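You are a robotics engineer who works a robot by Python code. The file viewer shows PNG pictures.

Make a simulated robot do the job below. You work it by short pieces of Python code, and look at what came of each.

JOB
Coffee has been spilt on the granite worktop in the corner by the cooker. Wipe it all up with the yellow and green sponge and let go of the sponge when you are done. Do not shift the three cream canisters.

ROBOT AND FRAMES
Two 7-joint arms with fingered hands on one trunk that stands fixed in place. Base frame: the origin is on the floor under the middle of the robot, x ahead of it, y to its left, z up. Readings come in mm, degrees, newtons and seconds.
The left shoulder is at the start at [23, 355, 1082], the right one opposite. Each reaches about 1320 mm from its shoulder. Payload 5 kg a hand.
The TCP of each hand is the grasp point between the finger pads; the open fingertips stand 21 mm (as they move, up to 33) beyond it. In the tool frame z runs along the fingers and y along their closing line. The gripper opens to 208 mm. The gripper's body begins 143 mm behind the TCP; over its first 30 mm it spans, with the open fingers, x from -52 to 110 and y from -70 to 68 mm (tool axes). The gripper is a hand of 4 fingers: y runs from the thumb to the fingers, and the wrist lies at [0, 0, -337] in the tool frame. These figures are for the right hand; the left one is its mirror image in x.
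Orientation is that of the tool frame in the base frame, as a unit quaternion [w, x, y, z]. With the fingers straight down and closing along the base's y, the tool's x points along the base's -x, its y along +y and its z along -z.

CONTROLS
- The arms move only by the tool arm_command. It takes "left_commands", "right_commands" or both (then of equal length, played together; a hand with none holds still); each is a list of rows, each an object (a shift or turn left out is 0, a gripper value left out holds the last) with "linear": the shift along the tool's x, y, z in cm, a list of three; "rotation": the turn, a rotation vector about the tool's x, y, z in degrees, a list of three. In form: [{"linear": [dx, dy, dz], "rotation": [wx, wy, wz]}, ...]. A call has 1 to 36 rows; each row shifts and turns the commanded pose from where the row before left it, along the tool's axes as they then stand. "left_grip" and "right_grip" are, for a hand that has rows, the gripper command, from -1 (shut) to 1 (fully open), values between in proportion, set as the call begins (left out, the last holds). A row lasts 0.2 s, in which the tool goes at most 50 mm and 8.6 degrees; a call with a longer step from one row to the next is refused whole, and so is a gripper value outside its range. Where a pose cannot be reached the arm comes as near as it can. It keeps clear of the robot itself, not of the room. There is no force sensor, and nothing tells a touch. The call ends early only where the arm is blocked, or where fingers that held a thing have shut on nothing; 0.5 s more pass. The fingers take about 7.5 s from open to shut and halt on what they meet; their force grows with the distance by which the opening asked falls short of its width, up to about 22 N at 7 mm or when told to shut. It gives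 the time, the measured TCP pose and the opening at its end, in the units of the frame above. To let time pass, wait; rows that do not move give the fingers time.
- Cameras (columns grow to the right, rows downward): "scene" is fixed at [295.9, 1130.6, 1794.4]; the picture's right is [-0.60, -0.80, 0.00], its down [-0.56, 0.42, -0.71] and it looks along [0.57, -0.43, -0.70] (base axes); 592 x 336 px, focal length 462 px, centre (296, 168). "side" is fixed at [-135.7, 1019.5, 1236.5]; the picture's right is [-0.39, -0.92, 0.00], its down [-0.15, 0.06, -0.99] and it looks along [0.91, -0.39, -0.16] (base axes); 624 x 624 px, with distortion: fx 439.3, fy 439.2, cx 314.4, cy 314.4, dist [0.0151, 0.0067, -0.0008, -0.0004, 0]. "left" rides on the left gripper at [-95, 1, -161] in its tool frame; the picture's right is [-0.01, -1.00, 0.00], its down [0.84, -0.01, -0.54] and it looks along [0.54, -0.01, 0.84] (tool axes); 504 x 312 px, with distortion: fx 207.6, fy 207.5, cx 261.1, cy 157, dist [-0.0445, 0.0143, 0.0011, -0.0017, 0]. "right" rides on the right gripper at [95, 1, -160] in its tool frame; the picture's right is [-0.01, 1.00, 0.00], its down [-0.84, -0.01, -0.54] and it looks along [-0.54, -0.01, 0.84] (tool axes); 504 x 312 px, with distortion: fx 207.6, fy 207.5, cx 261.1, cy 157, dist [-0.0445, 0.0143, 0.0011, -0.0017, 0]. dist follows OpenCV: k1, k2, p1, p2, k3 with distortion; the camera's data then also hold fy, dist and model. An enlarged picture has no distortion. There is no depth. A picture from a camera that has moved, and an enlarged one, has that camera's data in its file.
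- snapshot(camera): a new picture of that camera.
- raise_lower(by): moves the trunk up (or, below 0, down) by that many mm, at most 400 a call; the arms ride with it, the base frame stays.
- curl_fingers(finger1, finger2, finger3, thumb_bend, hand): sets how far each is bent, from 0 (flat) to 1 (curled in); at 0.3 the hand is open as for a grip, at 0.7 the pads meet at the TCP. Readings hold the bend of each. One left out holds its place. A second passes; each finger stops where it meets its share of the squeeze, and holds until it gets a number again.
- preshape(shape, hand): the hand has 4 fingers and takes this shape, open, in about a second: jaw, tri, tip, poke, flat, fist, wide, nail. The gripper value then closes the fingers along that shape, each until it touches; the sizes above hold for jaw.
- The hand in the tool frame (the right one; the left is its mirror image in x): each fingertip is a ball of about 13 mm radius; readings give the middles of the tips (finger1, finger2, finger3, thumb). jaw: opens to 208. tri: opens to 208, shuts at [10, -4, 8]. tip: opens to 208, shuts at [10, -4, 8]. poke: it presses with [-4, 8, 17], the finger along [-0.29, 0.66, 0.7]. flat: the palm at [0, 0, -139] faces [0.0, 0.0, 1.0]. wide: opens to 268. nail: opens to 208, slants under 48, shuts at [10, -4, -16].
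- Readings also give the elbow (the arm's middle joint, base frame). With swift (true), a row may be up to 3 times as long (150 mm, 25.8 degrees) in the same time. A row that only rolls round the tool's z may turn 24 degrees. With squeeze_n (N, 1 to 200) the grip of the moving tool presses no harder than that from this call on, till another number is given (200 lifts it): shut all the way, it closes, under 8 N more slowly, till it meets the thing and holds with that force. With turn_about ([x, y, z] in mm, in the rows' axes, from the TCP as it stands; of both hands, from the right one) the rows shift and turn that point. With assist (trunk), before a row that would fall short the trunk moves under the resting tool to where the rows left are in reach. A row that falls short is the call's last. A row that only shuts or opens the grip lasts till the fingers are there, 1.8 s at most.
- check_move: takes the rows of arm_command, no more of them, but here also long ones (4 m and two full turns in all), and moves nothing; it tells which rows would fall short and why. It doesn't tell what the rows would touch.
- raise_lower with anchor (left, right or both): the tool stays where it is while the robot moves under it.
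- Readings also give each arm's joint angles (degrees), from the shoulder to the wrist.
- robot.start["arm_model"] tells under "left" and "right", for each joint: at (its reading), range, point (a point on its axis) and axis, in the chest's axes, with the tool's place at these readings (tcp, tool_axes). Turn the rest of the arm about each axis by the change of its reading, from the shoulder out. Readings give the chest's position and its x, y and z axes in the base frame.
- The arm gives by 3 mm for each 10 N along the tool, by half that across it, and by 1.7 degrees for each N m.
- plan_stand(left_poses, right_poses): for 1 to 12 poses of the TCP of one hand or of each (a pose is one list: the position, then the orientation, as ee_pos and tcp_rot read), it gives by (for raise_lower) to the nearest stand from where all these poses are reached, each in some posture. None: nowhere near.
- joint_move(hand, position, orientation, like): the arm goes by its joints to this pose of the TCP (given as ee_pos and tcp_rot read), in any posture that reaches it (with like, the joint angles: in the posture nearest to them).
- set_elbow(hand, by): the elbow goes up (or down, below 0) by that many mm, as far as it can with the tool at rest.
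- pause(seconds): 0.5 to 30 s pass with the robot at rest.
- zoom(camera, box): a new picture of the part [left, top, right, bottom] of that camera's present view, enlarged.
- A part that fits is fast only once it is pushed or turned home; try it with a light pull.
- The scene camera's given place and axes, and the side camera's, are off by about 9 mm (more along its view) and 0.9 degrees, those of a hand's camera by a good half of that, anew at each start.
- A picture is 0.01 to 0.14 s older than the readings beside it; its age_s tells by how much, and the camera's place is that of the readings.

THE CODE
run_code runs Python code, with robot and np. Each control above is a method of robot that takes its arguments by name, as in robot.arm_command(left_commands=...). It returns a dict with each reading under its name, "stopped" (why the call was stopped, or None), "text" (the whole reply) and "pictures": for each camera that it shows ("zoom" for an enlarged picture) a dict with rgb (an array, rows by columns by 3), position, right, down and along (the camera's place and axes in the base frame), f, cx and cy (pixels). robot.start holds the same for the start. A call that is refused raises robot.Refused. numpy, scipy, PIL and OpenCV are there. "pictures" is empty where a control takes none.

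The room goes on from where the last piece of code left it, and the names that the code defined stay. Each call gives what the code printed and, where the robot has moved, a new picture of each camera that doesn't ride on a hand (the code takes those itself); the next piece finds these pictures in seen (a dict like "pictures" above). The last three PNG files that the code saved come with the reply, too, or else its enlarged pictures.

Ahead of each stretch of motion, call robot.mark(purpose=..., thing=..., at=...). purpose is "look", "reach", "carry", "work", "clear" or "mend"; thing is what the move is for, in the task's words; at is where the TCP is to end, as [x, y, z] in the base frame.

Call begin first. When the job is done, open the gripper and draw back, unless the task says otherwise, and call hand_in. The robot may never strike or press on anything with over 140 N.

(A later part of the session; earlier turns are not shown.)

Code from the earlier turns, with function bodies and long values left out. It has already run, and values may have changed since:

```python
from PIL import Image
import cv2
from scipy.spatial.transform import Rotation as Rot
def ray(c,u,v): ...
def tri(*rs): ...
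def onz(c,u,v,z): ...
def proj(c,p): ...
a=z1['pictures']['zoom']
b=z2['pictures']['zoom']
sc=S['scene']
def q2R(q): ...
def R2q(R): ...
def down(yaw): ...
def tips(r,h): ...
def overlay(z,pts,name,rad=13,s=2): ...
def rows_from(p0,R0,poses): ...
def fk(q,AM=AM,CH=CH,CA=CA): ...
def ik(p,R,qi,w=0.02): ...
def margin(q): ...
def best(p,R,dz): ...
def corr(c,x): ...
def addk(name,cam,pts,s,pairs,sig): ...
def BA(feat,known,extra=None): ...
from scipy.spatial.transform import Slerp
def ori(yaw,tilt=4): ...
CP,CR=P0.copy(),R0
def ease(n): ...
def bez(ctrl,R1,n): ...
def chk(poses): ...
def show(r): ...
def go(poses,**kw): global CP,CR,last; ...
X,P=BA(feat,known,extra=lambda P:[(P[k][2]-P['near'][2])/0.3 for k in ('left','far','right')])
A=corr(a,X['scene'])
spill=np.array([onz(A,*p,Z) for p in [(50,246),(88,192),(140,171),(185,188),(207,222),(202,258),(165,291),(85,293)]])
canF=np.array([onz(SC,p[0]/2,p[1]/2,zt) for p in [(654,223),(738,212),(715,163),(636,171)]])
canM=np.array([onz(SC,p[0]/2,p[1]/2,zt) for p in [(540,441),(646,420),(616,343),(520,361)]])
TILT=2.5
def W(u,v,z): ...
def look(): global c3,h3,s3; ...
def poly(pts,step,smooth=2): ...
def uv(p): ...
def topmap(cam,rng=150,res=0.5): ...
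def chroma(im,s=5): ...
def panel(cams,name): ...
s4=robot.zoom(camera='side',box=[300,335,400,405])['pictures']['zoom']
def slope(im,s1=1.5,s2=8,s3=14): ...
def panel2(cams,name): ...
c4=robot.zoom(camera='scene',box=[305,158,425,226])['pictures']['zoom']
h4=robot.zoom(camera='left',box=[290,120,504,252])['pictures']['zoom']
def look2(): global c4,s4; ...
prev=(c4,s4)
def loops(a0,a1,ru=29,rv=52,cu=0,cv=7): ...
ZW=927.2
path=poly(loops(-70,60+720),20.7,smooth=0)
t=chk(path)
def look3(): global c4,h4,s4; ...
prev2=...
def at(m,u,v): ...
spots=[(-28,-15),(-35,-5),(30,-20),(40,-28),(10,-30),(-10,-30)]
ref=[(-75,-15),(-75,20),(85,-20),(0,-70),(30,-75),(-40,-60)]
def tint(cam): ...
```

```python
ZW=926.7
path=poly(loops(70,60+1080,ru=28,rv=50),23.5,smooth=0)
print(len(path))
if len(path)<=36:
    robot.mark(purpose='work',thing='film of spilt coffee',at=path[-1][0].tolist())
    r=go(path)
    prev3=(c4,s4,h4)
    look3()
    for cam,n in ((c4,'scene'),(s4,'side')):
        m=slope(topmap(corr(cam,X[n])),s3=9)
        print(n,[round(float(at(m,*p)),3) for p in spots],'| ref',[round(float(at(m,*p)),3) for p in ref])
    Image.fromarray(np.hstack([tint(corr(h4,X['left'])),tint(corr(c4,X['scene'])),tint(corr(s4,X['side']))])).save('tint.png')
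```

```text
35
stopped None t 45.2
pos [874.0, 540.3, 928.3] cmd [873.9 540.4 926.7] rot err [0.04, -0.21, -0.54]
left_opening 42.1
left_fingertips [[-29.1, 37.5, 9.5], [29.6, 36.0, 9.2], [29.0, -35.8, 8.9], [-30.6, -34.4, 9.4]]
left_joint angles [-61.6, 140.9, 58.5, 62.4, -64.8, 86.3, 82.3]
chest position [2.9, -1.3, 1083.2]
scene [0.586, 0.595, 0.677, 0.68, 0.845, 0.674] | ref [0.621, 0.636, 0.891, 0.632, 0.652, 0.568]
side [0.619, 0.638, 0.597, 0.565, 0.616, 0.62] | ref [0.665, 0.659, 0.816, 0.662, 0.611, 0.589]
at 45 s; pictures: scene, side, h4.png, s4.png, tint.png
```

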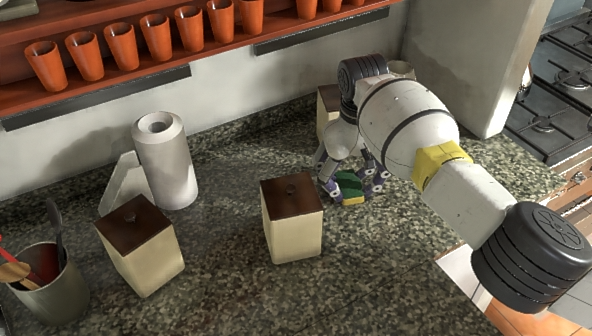

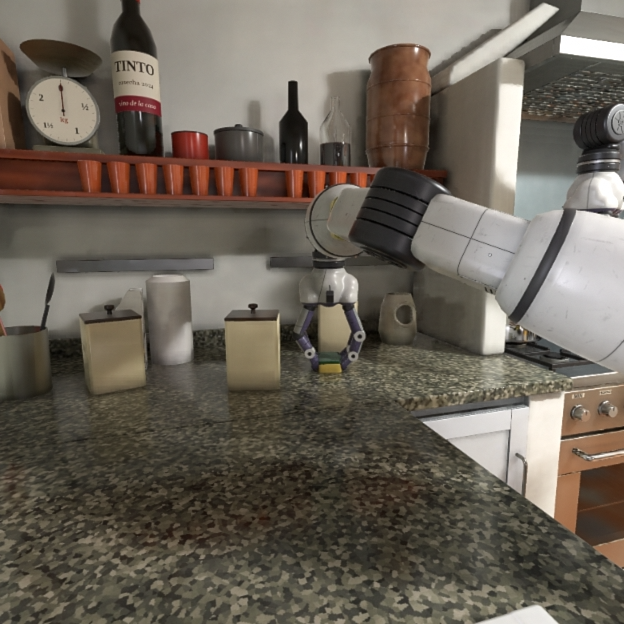

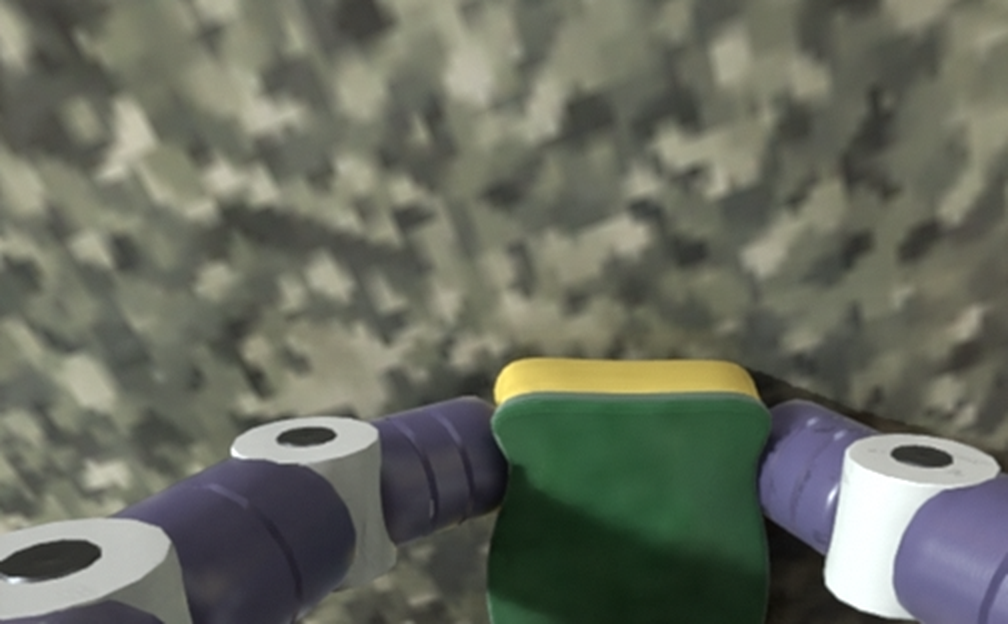

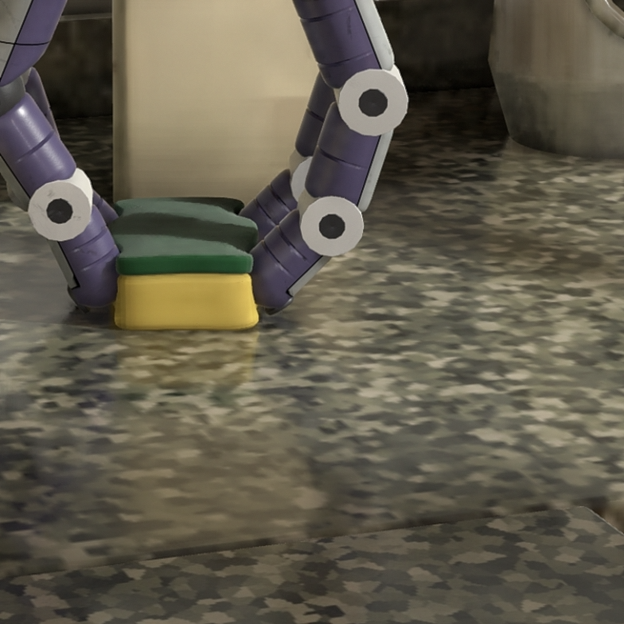

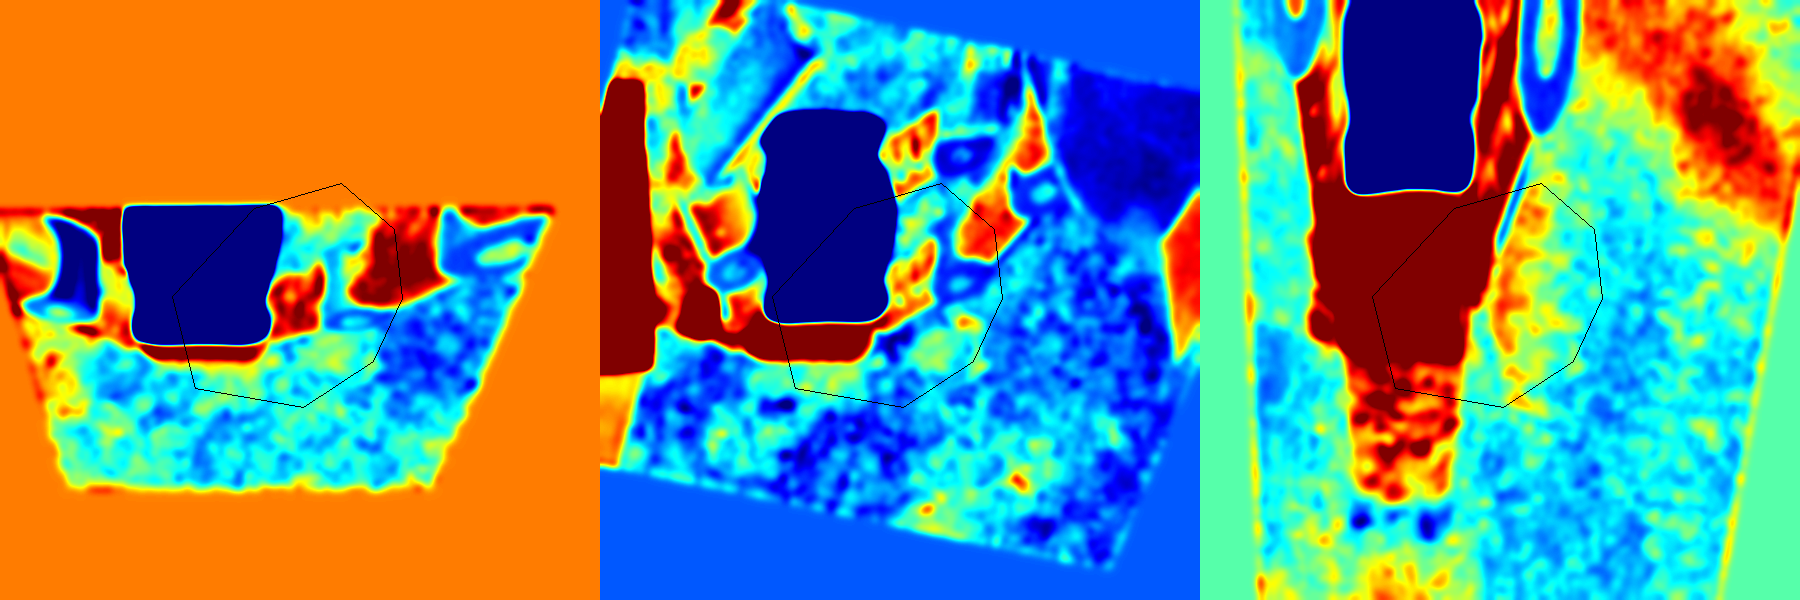

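```python
pe=np.array([772,260.5,930.5]);Re=ori(89.2,TILT);n=18
path=bez([CP+[-45,-10,65],pe+[-5,20,60],pe],Re,n)
sl=Slerp([0,1],Rot.concatenate([CR,Re]))
ss=np.clip((np.arange(1,n+1)-4)/12,0,1);ss=0.5*ss+0.5*(0.5-0.5*np.cos(np.pi*ss))
path=[(p,sl(s)) for (p,_),s in zip(path,ss)]
def clear(p,R):
    e=[[x,y,-80] for x in np.linspace(-56,56,12) for y in (-100,100)]+[[x,y,-80] for x in (-56,56) for y in np.linspace(-100,100,20)]
    w=p+R.apply(e)
    return min(-cv2.pointPolygonTest(cn[:,:2].astype(np.float32),(float(q[0]),float(q[1])),True) for cn in (canF,canM) for q in w)
cl=[round(clear(*p)) for p in path];print(cl)
t=chk(path)
if 'every row' in t and min(cl)>18:
    robot.mark(purpose='carry',thing='yellow and green sponge',at=pe.tolist())
    r=go(path)
    c5=robot.zoom(camera='scene',box=[305,140,455,225])['pictures']['zoom']
    s5=robot.zoom(camera='side',box=[310,300,480,420])['pictures']['zoom']
    panel2([A,corr(c5,X['scene']),corr(s5,X['side'])],'map.png')
    Image.fromarray(c5['rgb']).resize((1184,672),Image.LANCZOS).save('c4.png')
    Image.fromarray(s5['rgb']).save('s4.png')
```

```text
[23, 25, 30, 40, 52, 71, 71, 60, 48, 60, 86, 101, 106, 112, 118, 123, 124, 124]
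every row is in reach
left fingertips at the last pose, as now bent (base frame): [[735.0, 290.0, 921.0], [735.0, 232.0, 924.0], [807.0, 231.0, 924.0], [806.0, 290.0, 921.0]]
stopped None t 49.2
pos [771.7, 261.3, 932.0] cmd [772.  260.5 930.5] rot err [0.15, 0.06, -0.01]
left_opening 42.2
left_fingertips [[-29.1, 37.5, 9.5], [29.6, 36.0, 9.2], [29.0, -35.8, 8.9], [-30.6, -34.4, 9.4]]
left_joint angles [-65.5, 146.8, 74.8, 84.4, -68.6, 88.7, 47.9]
chest position [3.0, -1.1, 1082.6]
at 49 s; pictures: scene, side, map.png, c4.png, s4.png
```

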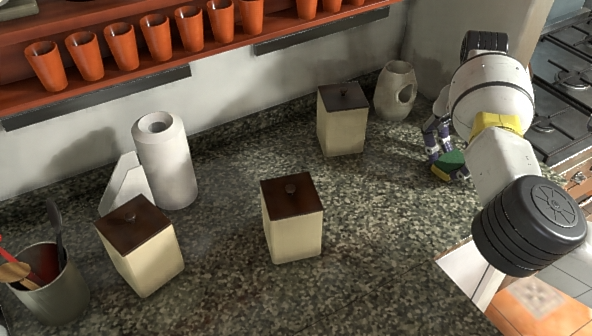

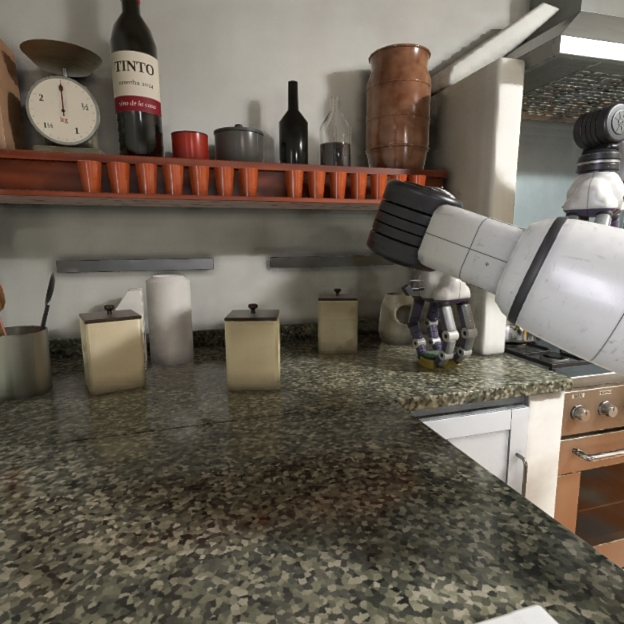

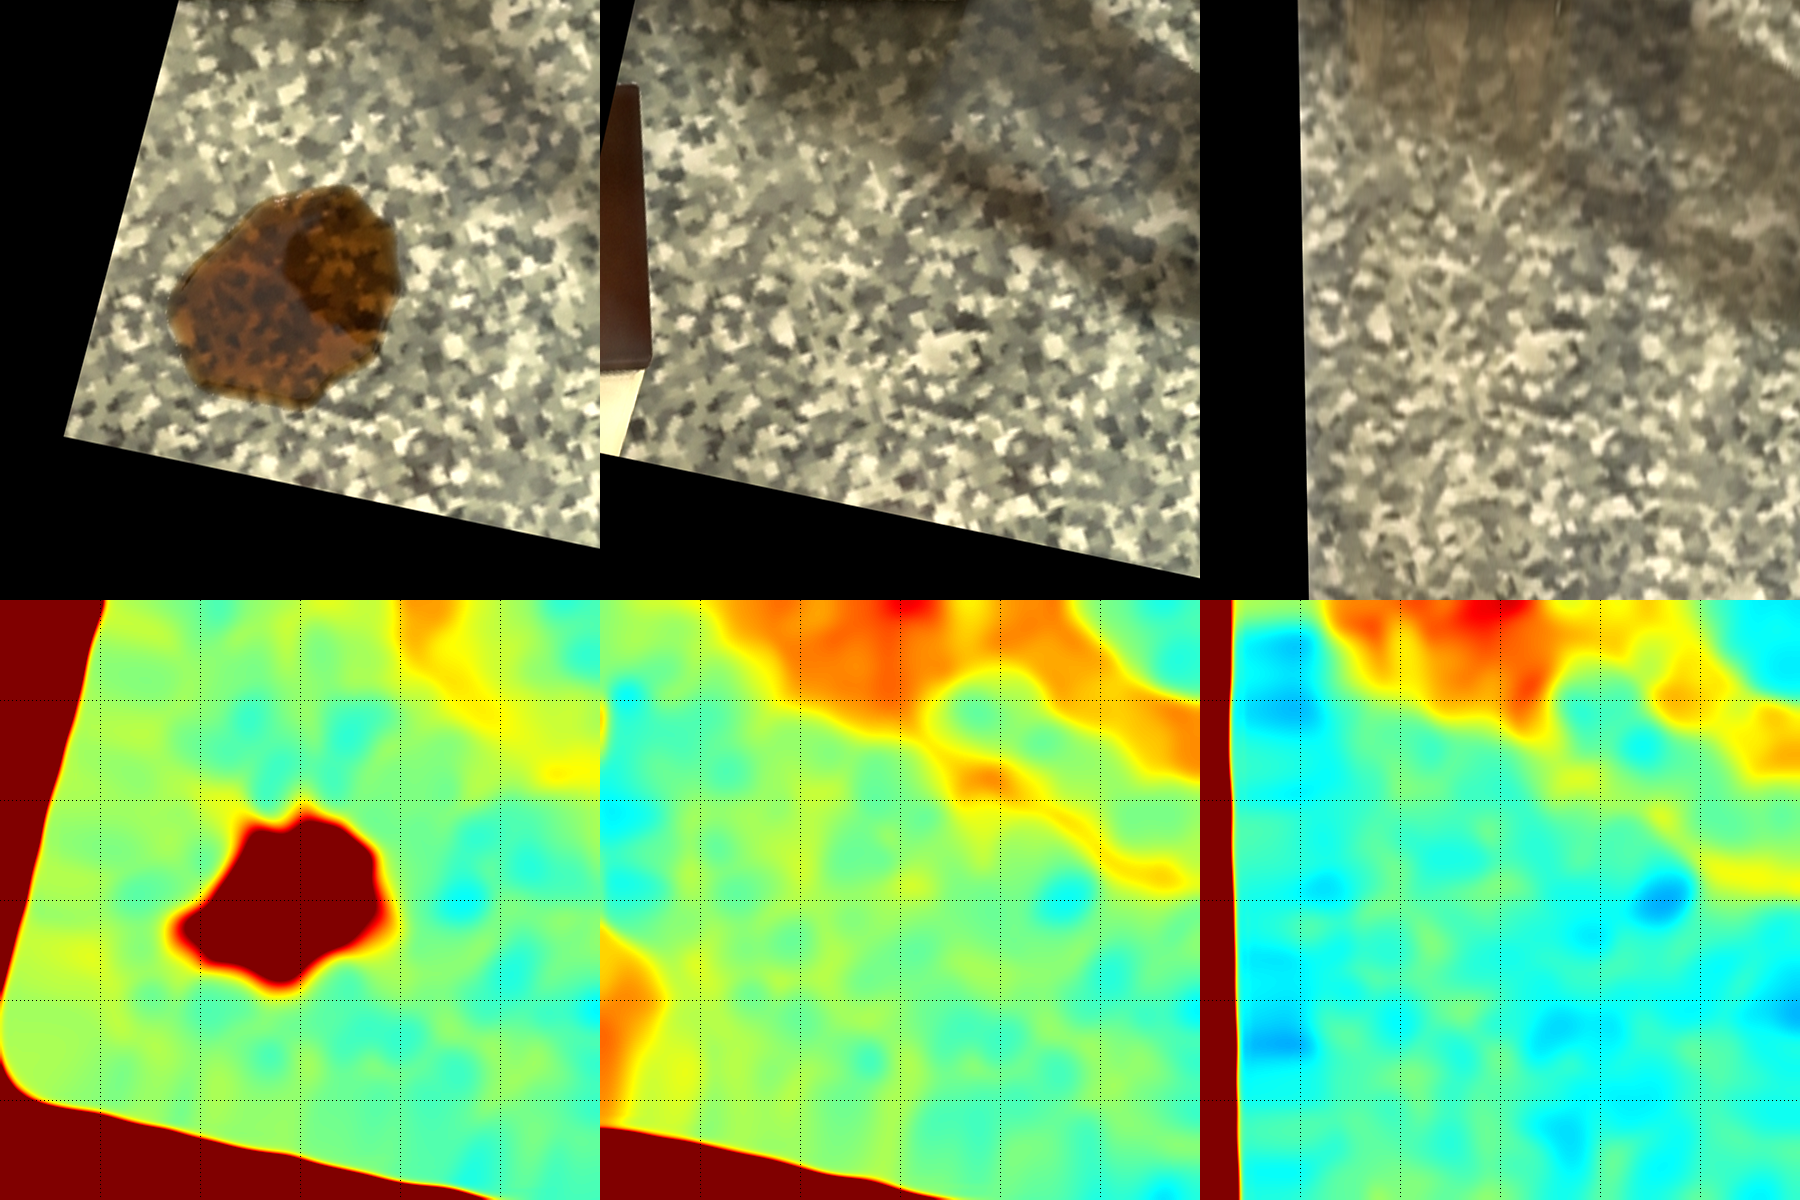

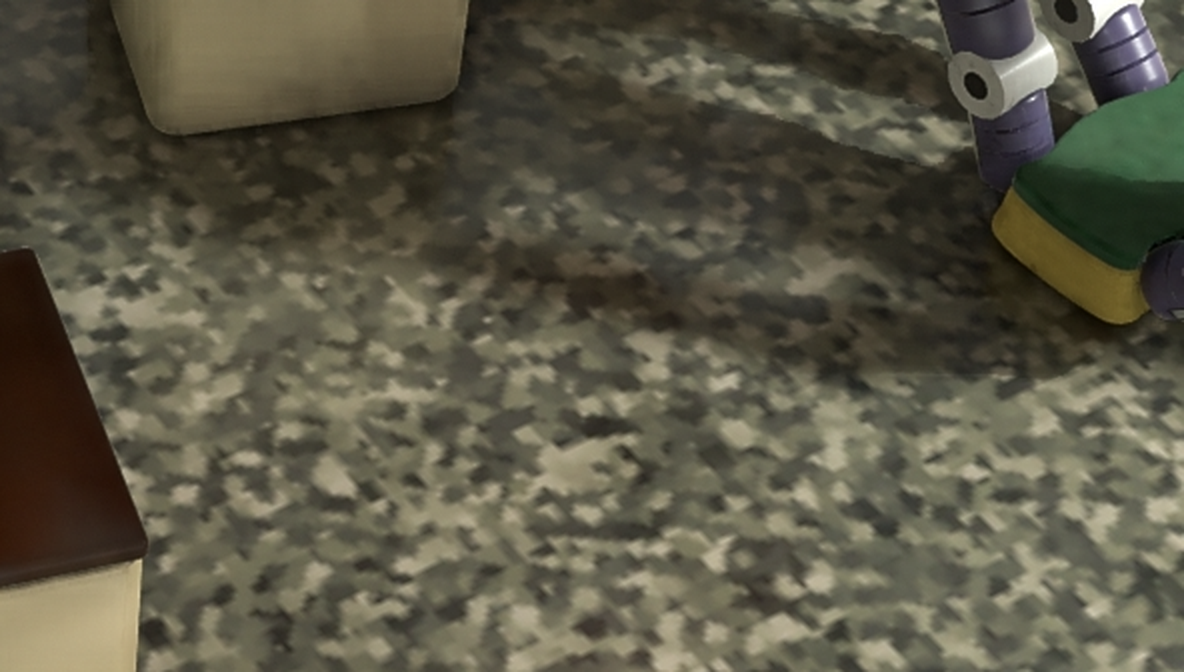

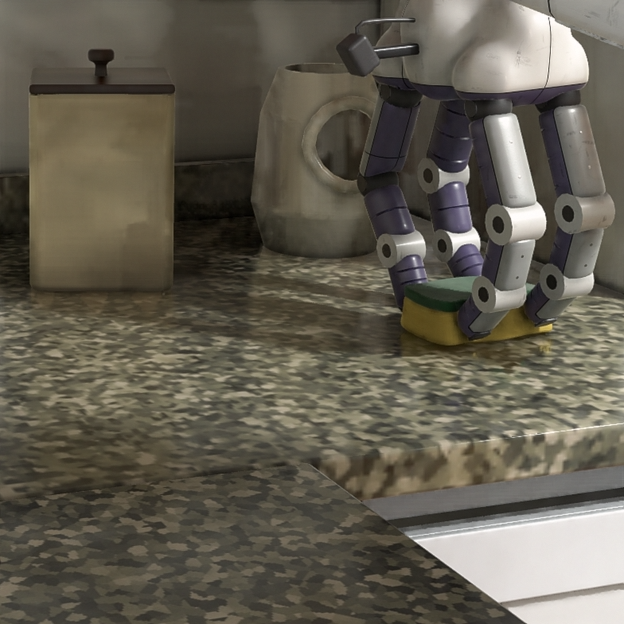

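```python
pf=[630,400,1110]
path=bez([CP+[-2,8,95],[730,320,1080],pf],ori(80,TILT),16)
t=chk(path)
if 'every row' in t:
    robot.mark(purpose='clear',thing='yellow and green sponge',at=pf)
    r=go([(CP,CR)],left_grip=-0.2)
    r=go(path,left_grip=1)
    f1=robot.zoom(camera='scene',box=[330,130,490,220])['pictures']['zoom']
    f2=robot.zoom(camera='side',box=[310,300,480,420])['pictures']['zoom']
    f3=robot.snapshot(camera='scene')['pictures']['scene']
    Image.fromarray(np.hstack([a['rgb'],f1['rgb']])).save('f1.png')
    Image.fromarray(np.hstack([b['rgb'],f2['rgb']])).save('f2.png')
    d=np.abs(f3['rgb'].astype(int)-sc['rgb'].astype(int))
    Image.fromarray(np.clip(d*4,0,255).astype(np.uint8)).resize((1184,672)).save('f3.png')
```

```text
every row is in reach
left fingertips at the last pose, as now bent (base frame): [[598.0, 435.0, 1101.0], [589.0, 378.0, 1103.0], [660.0, 365.0, 1103.0], [668.0, 424.0, 1101.0]]
stopped None t 50.2
pos [770.4, 261.0, 931.6] cmd [772.  260.5 930.5] rot err [0.15, 0.06, -0.01]
left_opening 85.0
left_fingertips [[-29.2, 55.2, 8.5], [29.3, 55.1, 8.4], [28.8, -54.5, 7.7], [-29.9, -54.7, 8.1]]
left_joint angles [-65.5, 146.8, 74.7, 84.5, -68.6, 88.6, 47.9]
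chest position [2.9, -1.1, 1082.6]
stopped None t 53.8
pos [629.5, 401.6, 1111.1] cmd [ 630.  400. 1110.] rot err [0.03, -0.39, -0.13]
left_opening 207.8
left_fingertips [[-28.9, 116.8, 7.7], [29.0, 117.5, 8.1], [29.5, -117.7, 7.5], [-29.8, -116.8, 9.2]]
left_joint angles [-42.2, 131.7, 67.2, 95.9, -56.9, 99.4, 34.6]
chest position [2.3, 0.1, 1081.2]
at 54 s; pictures: scene, side, f1.png, f2.png, f3.png
```

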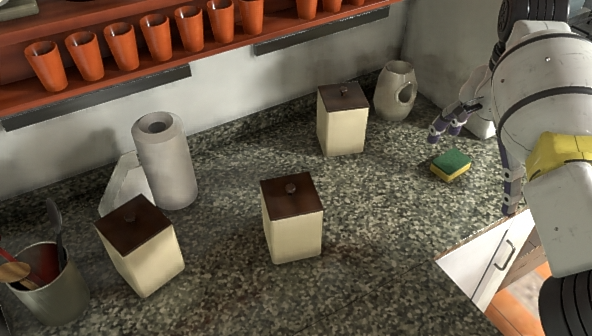

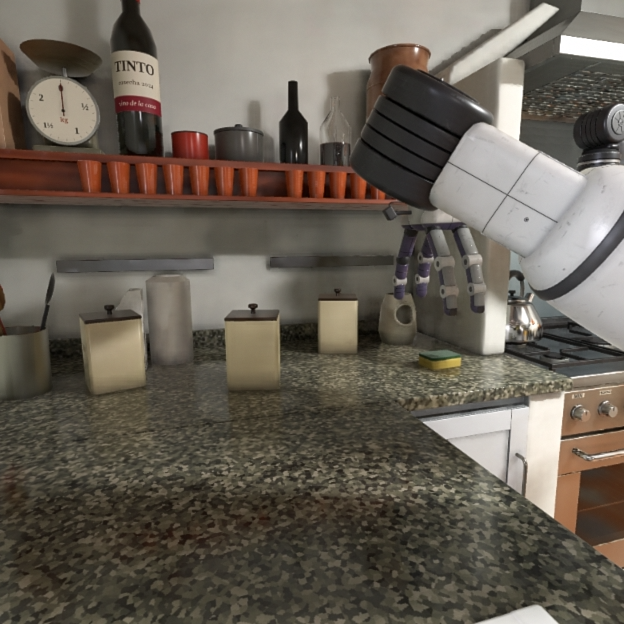

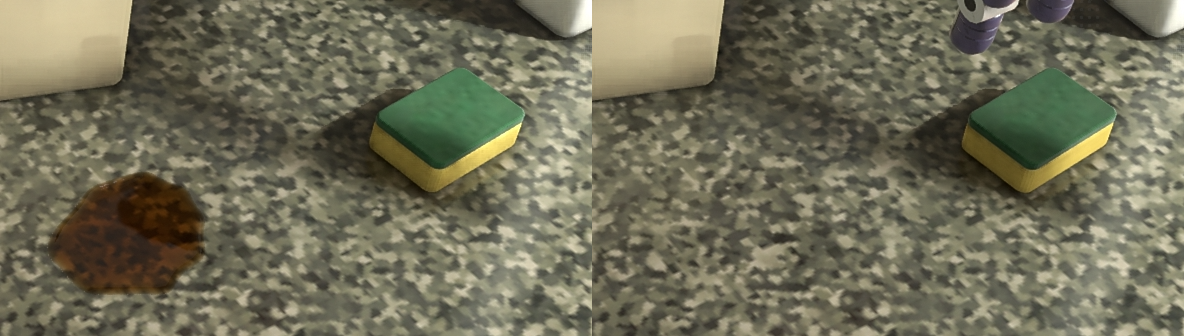

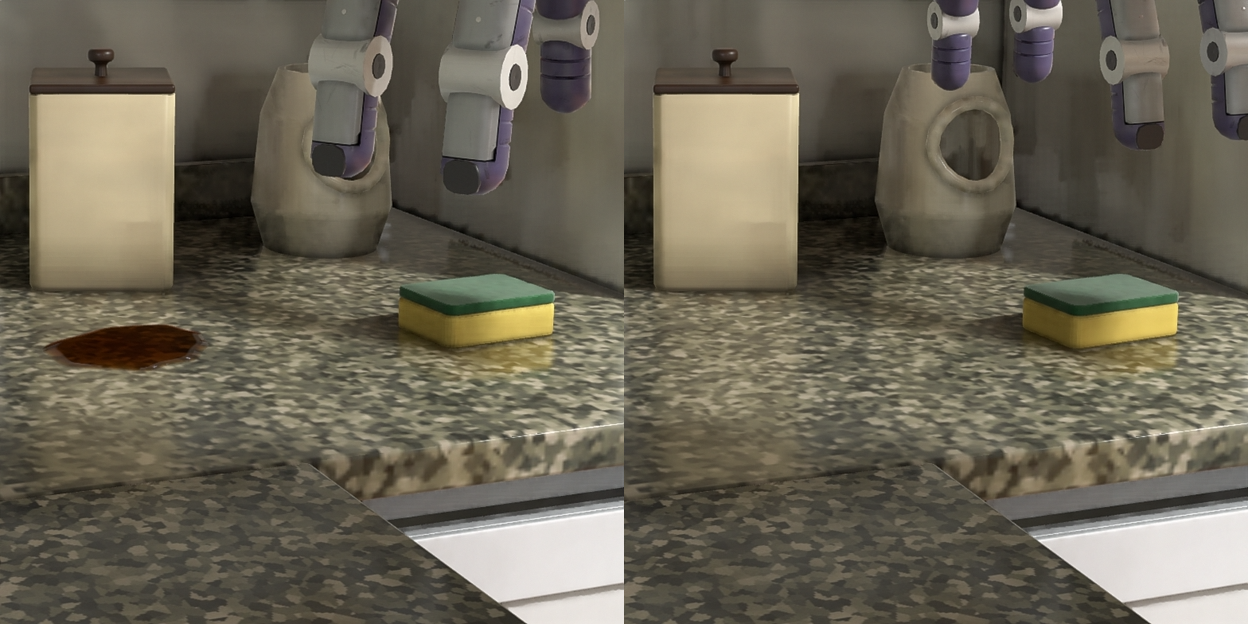

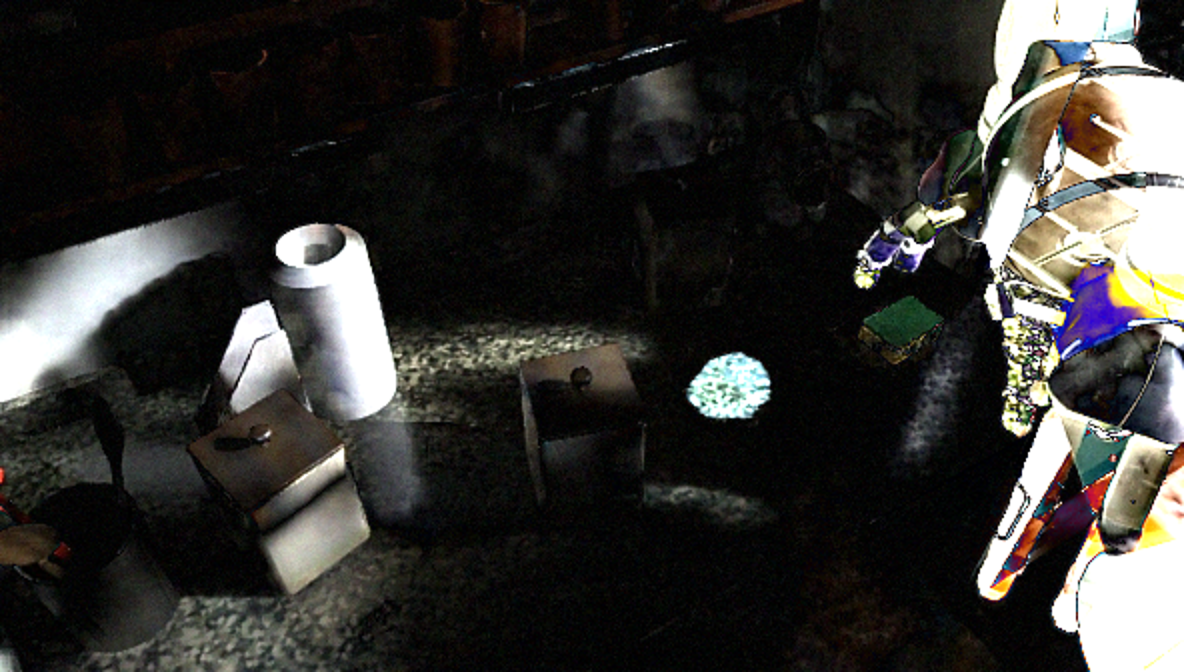

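Request:
hand_in()

```text
Handed in.
```

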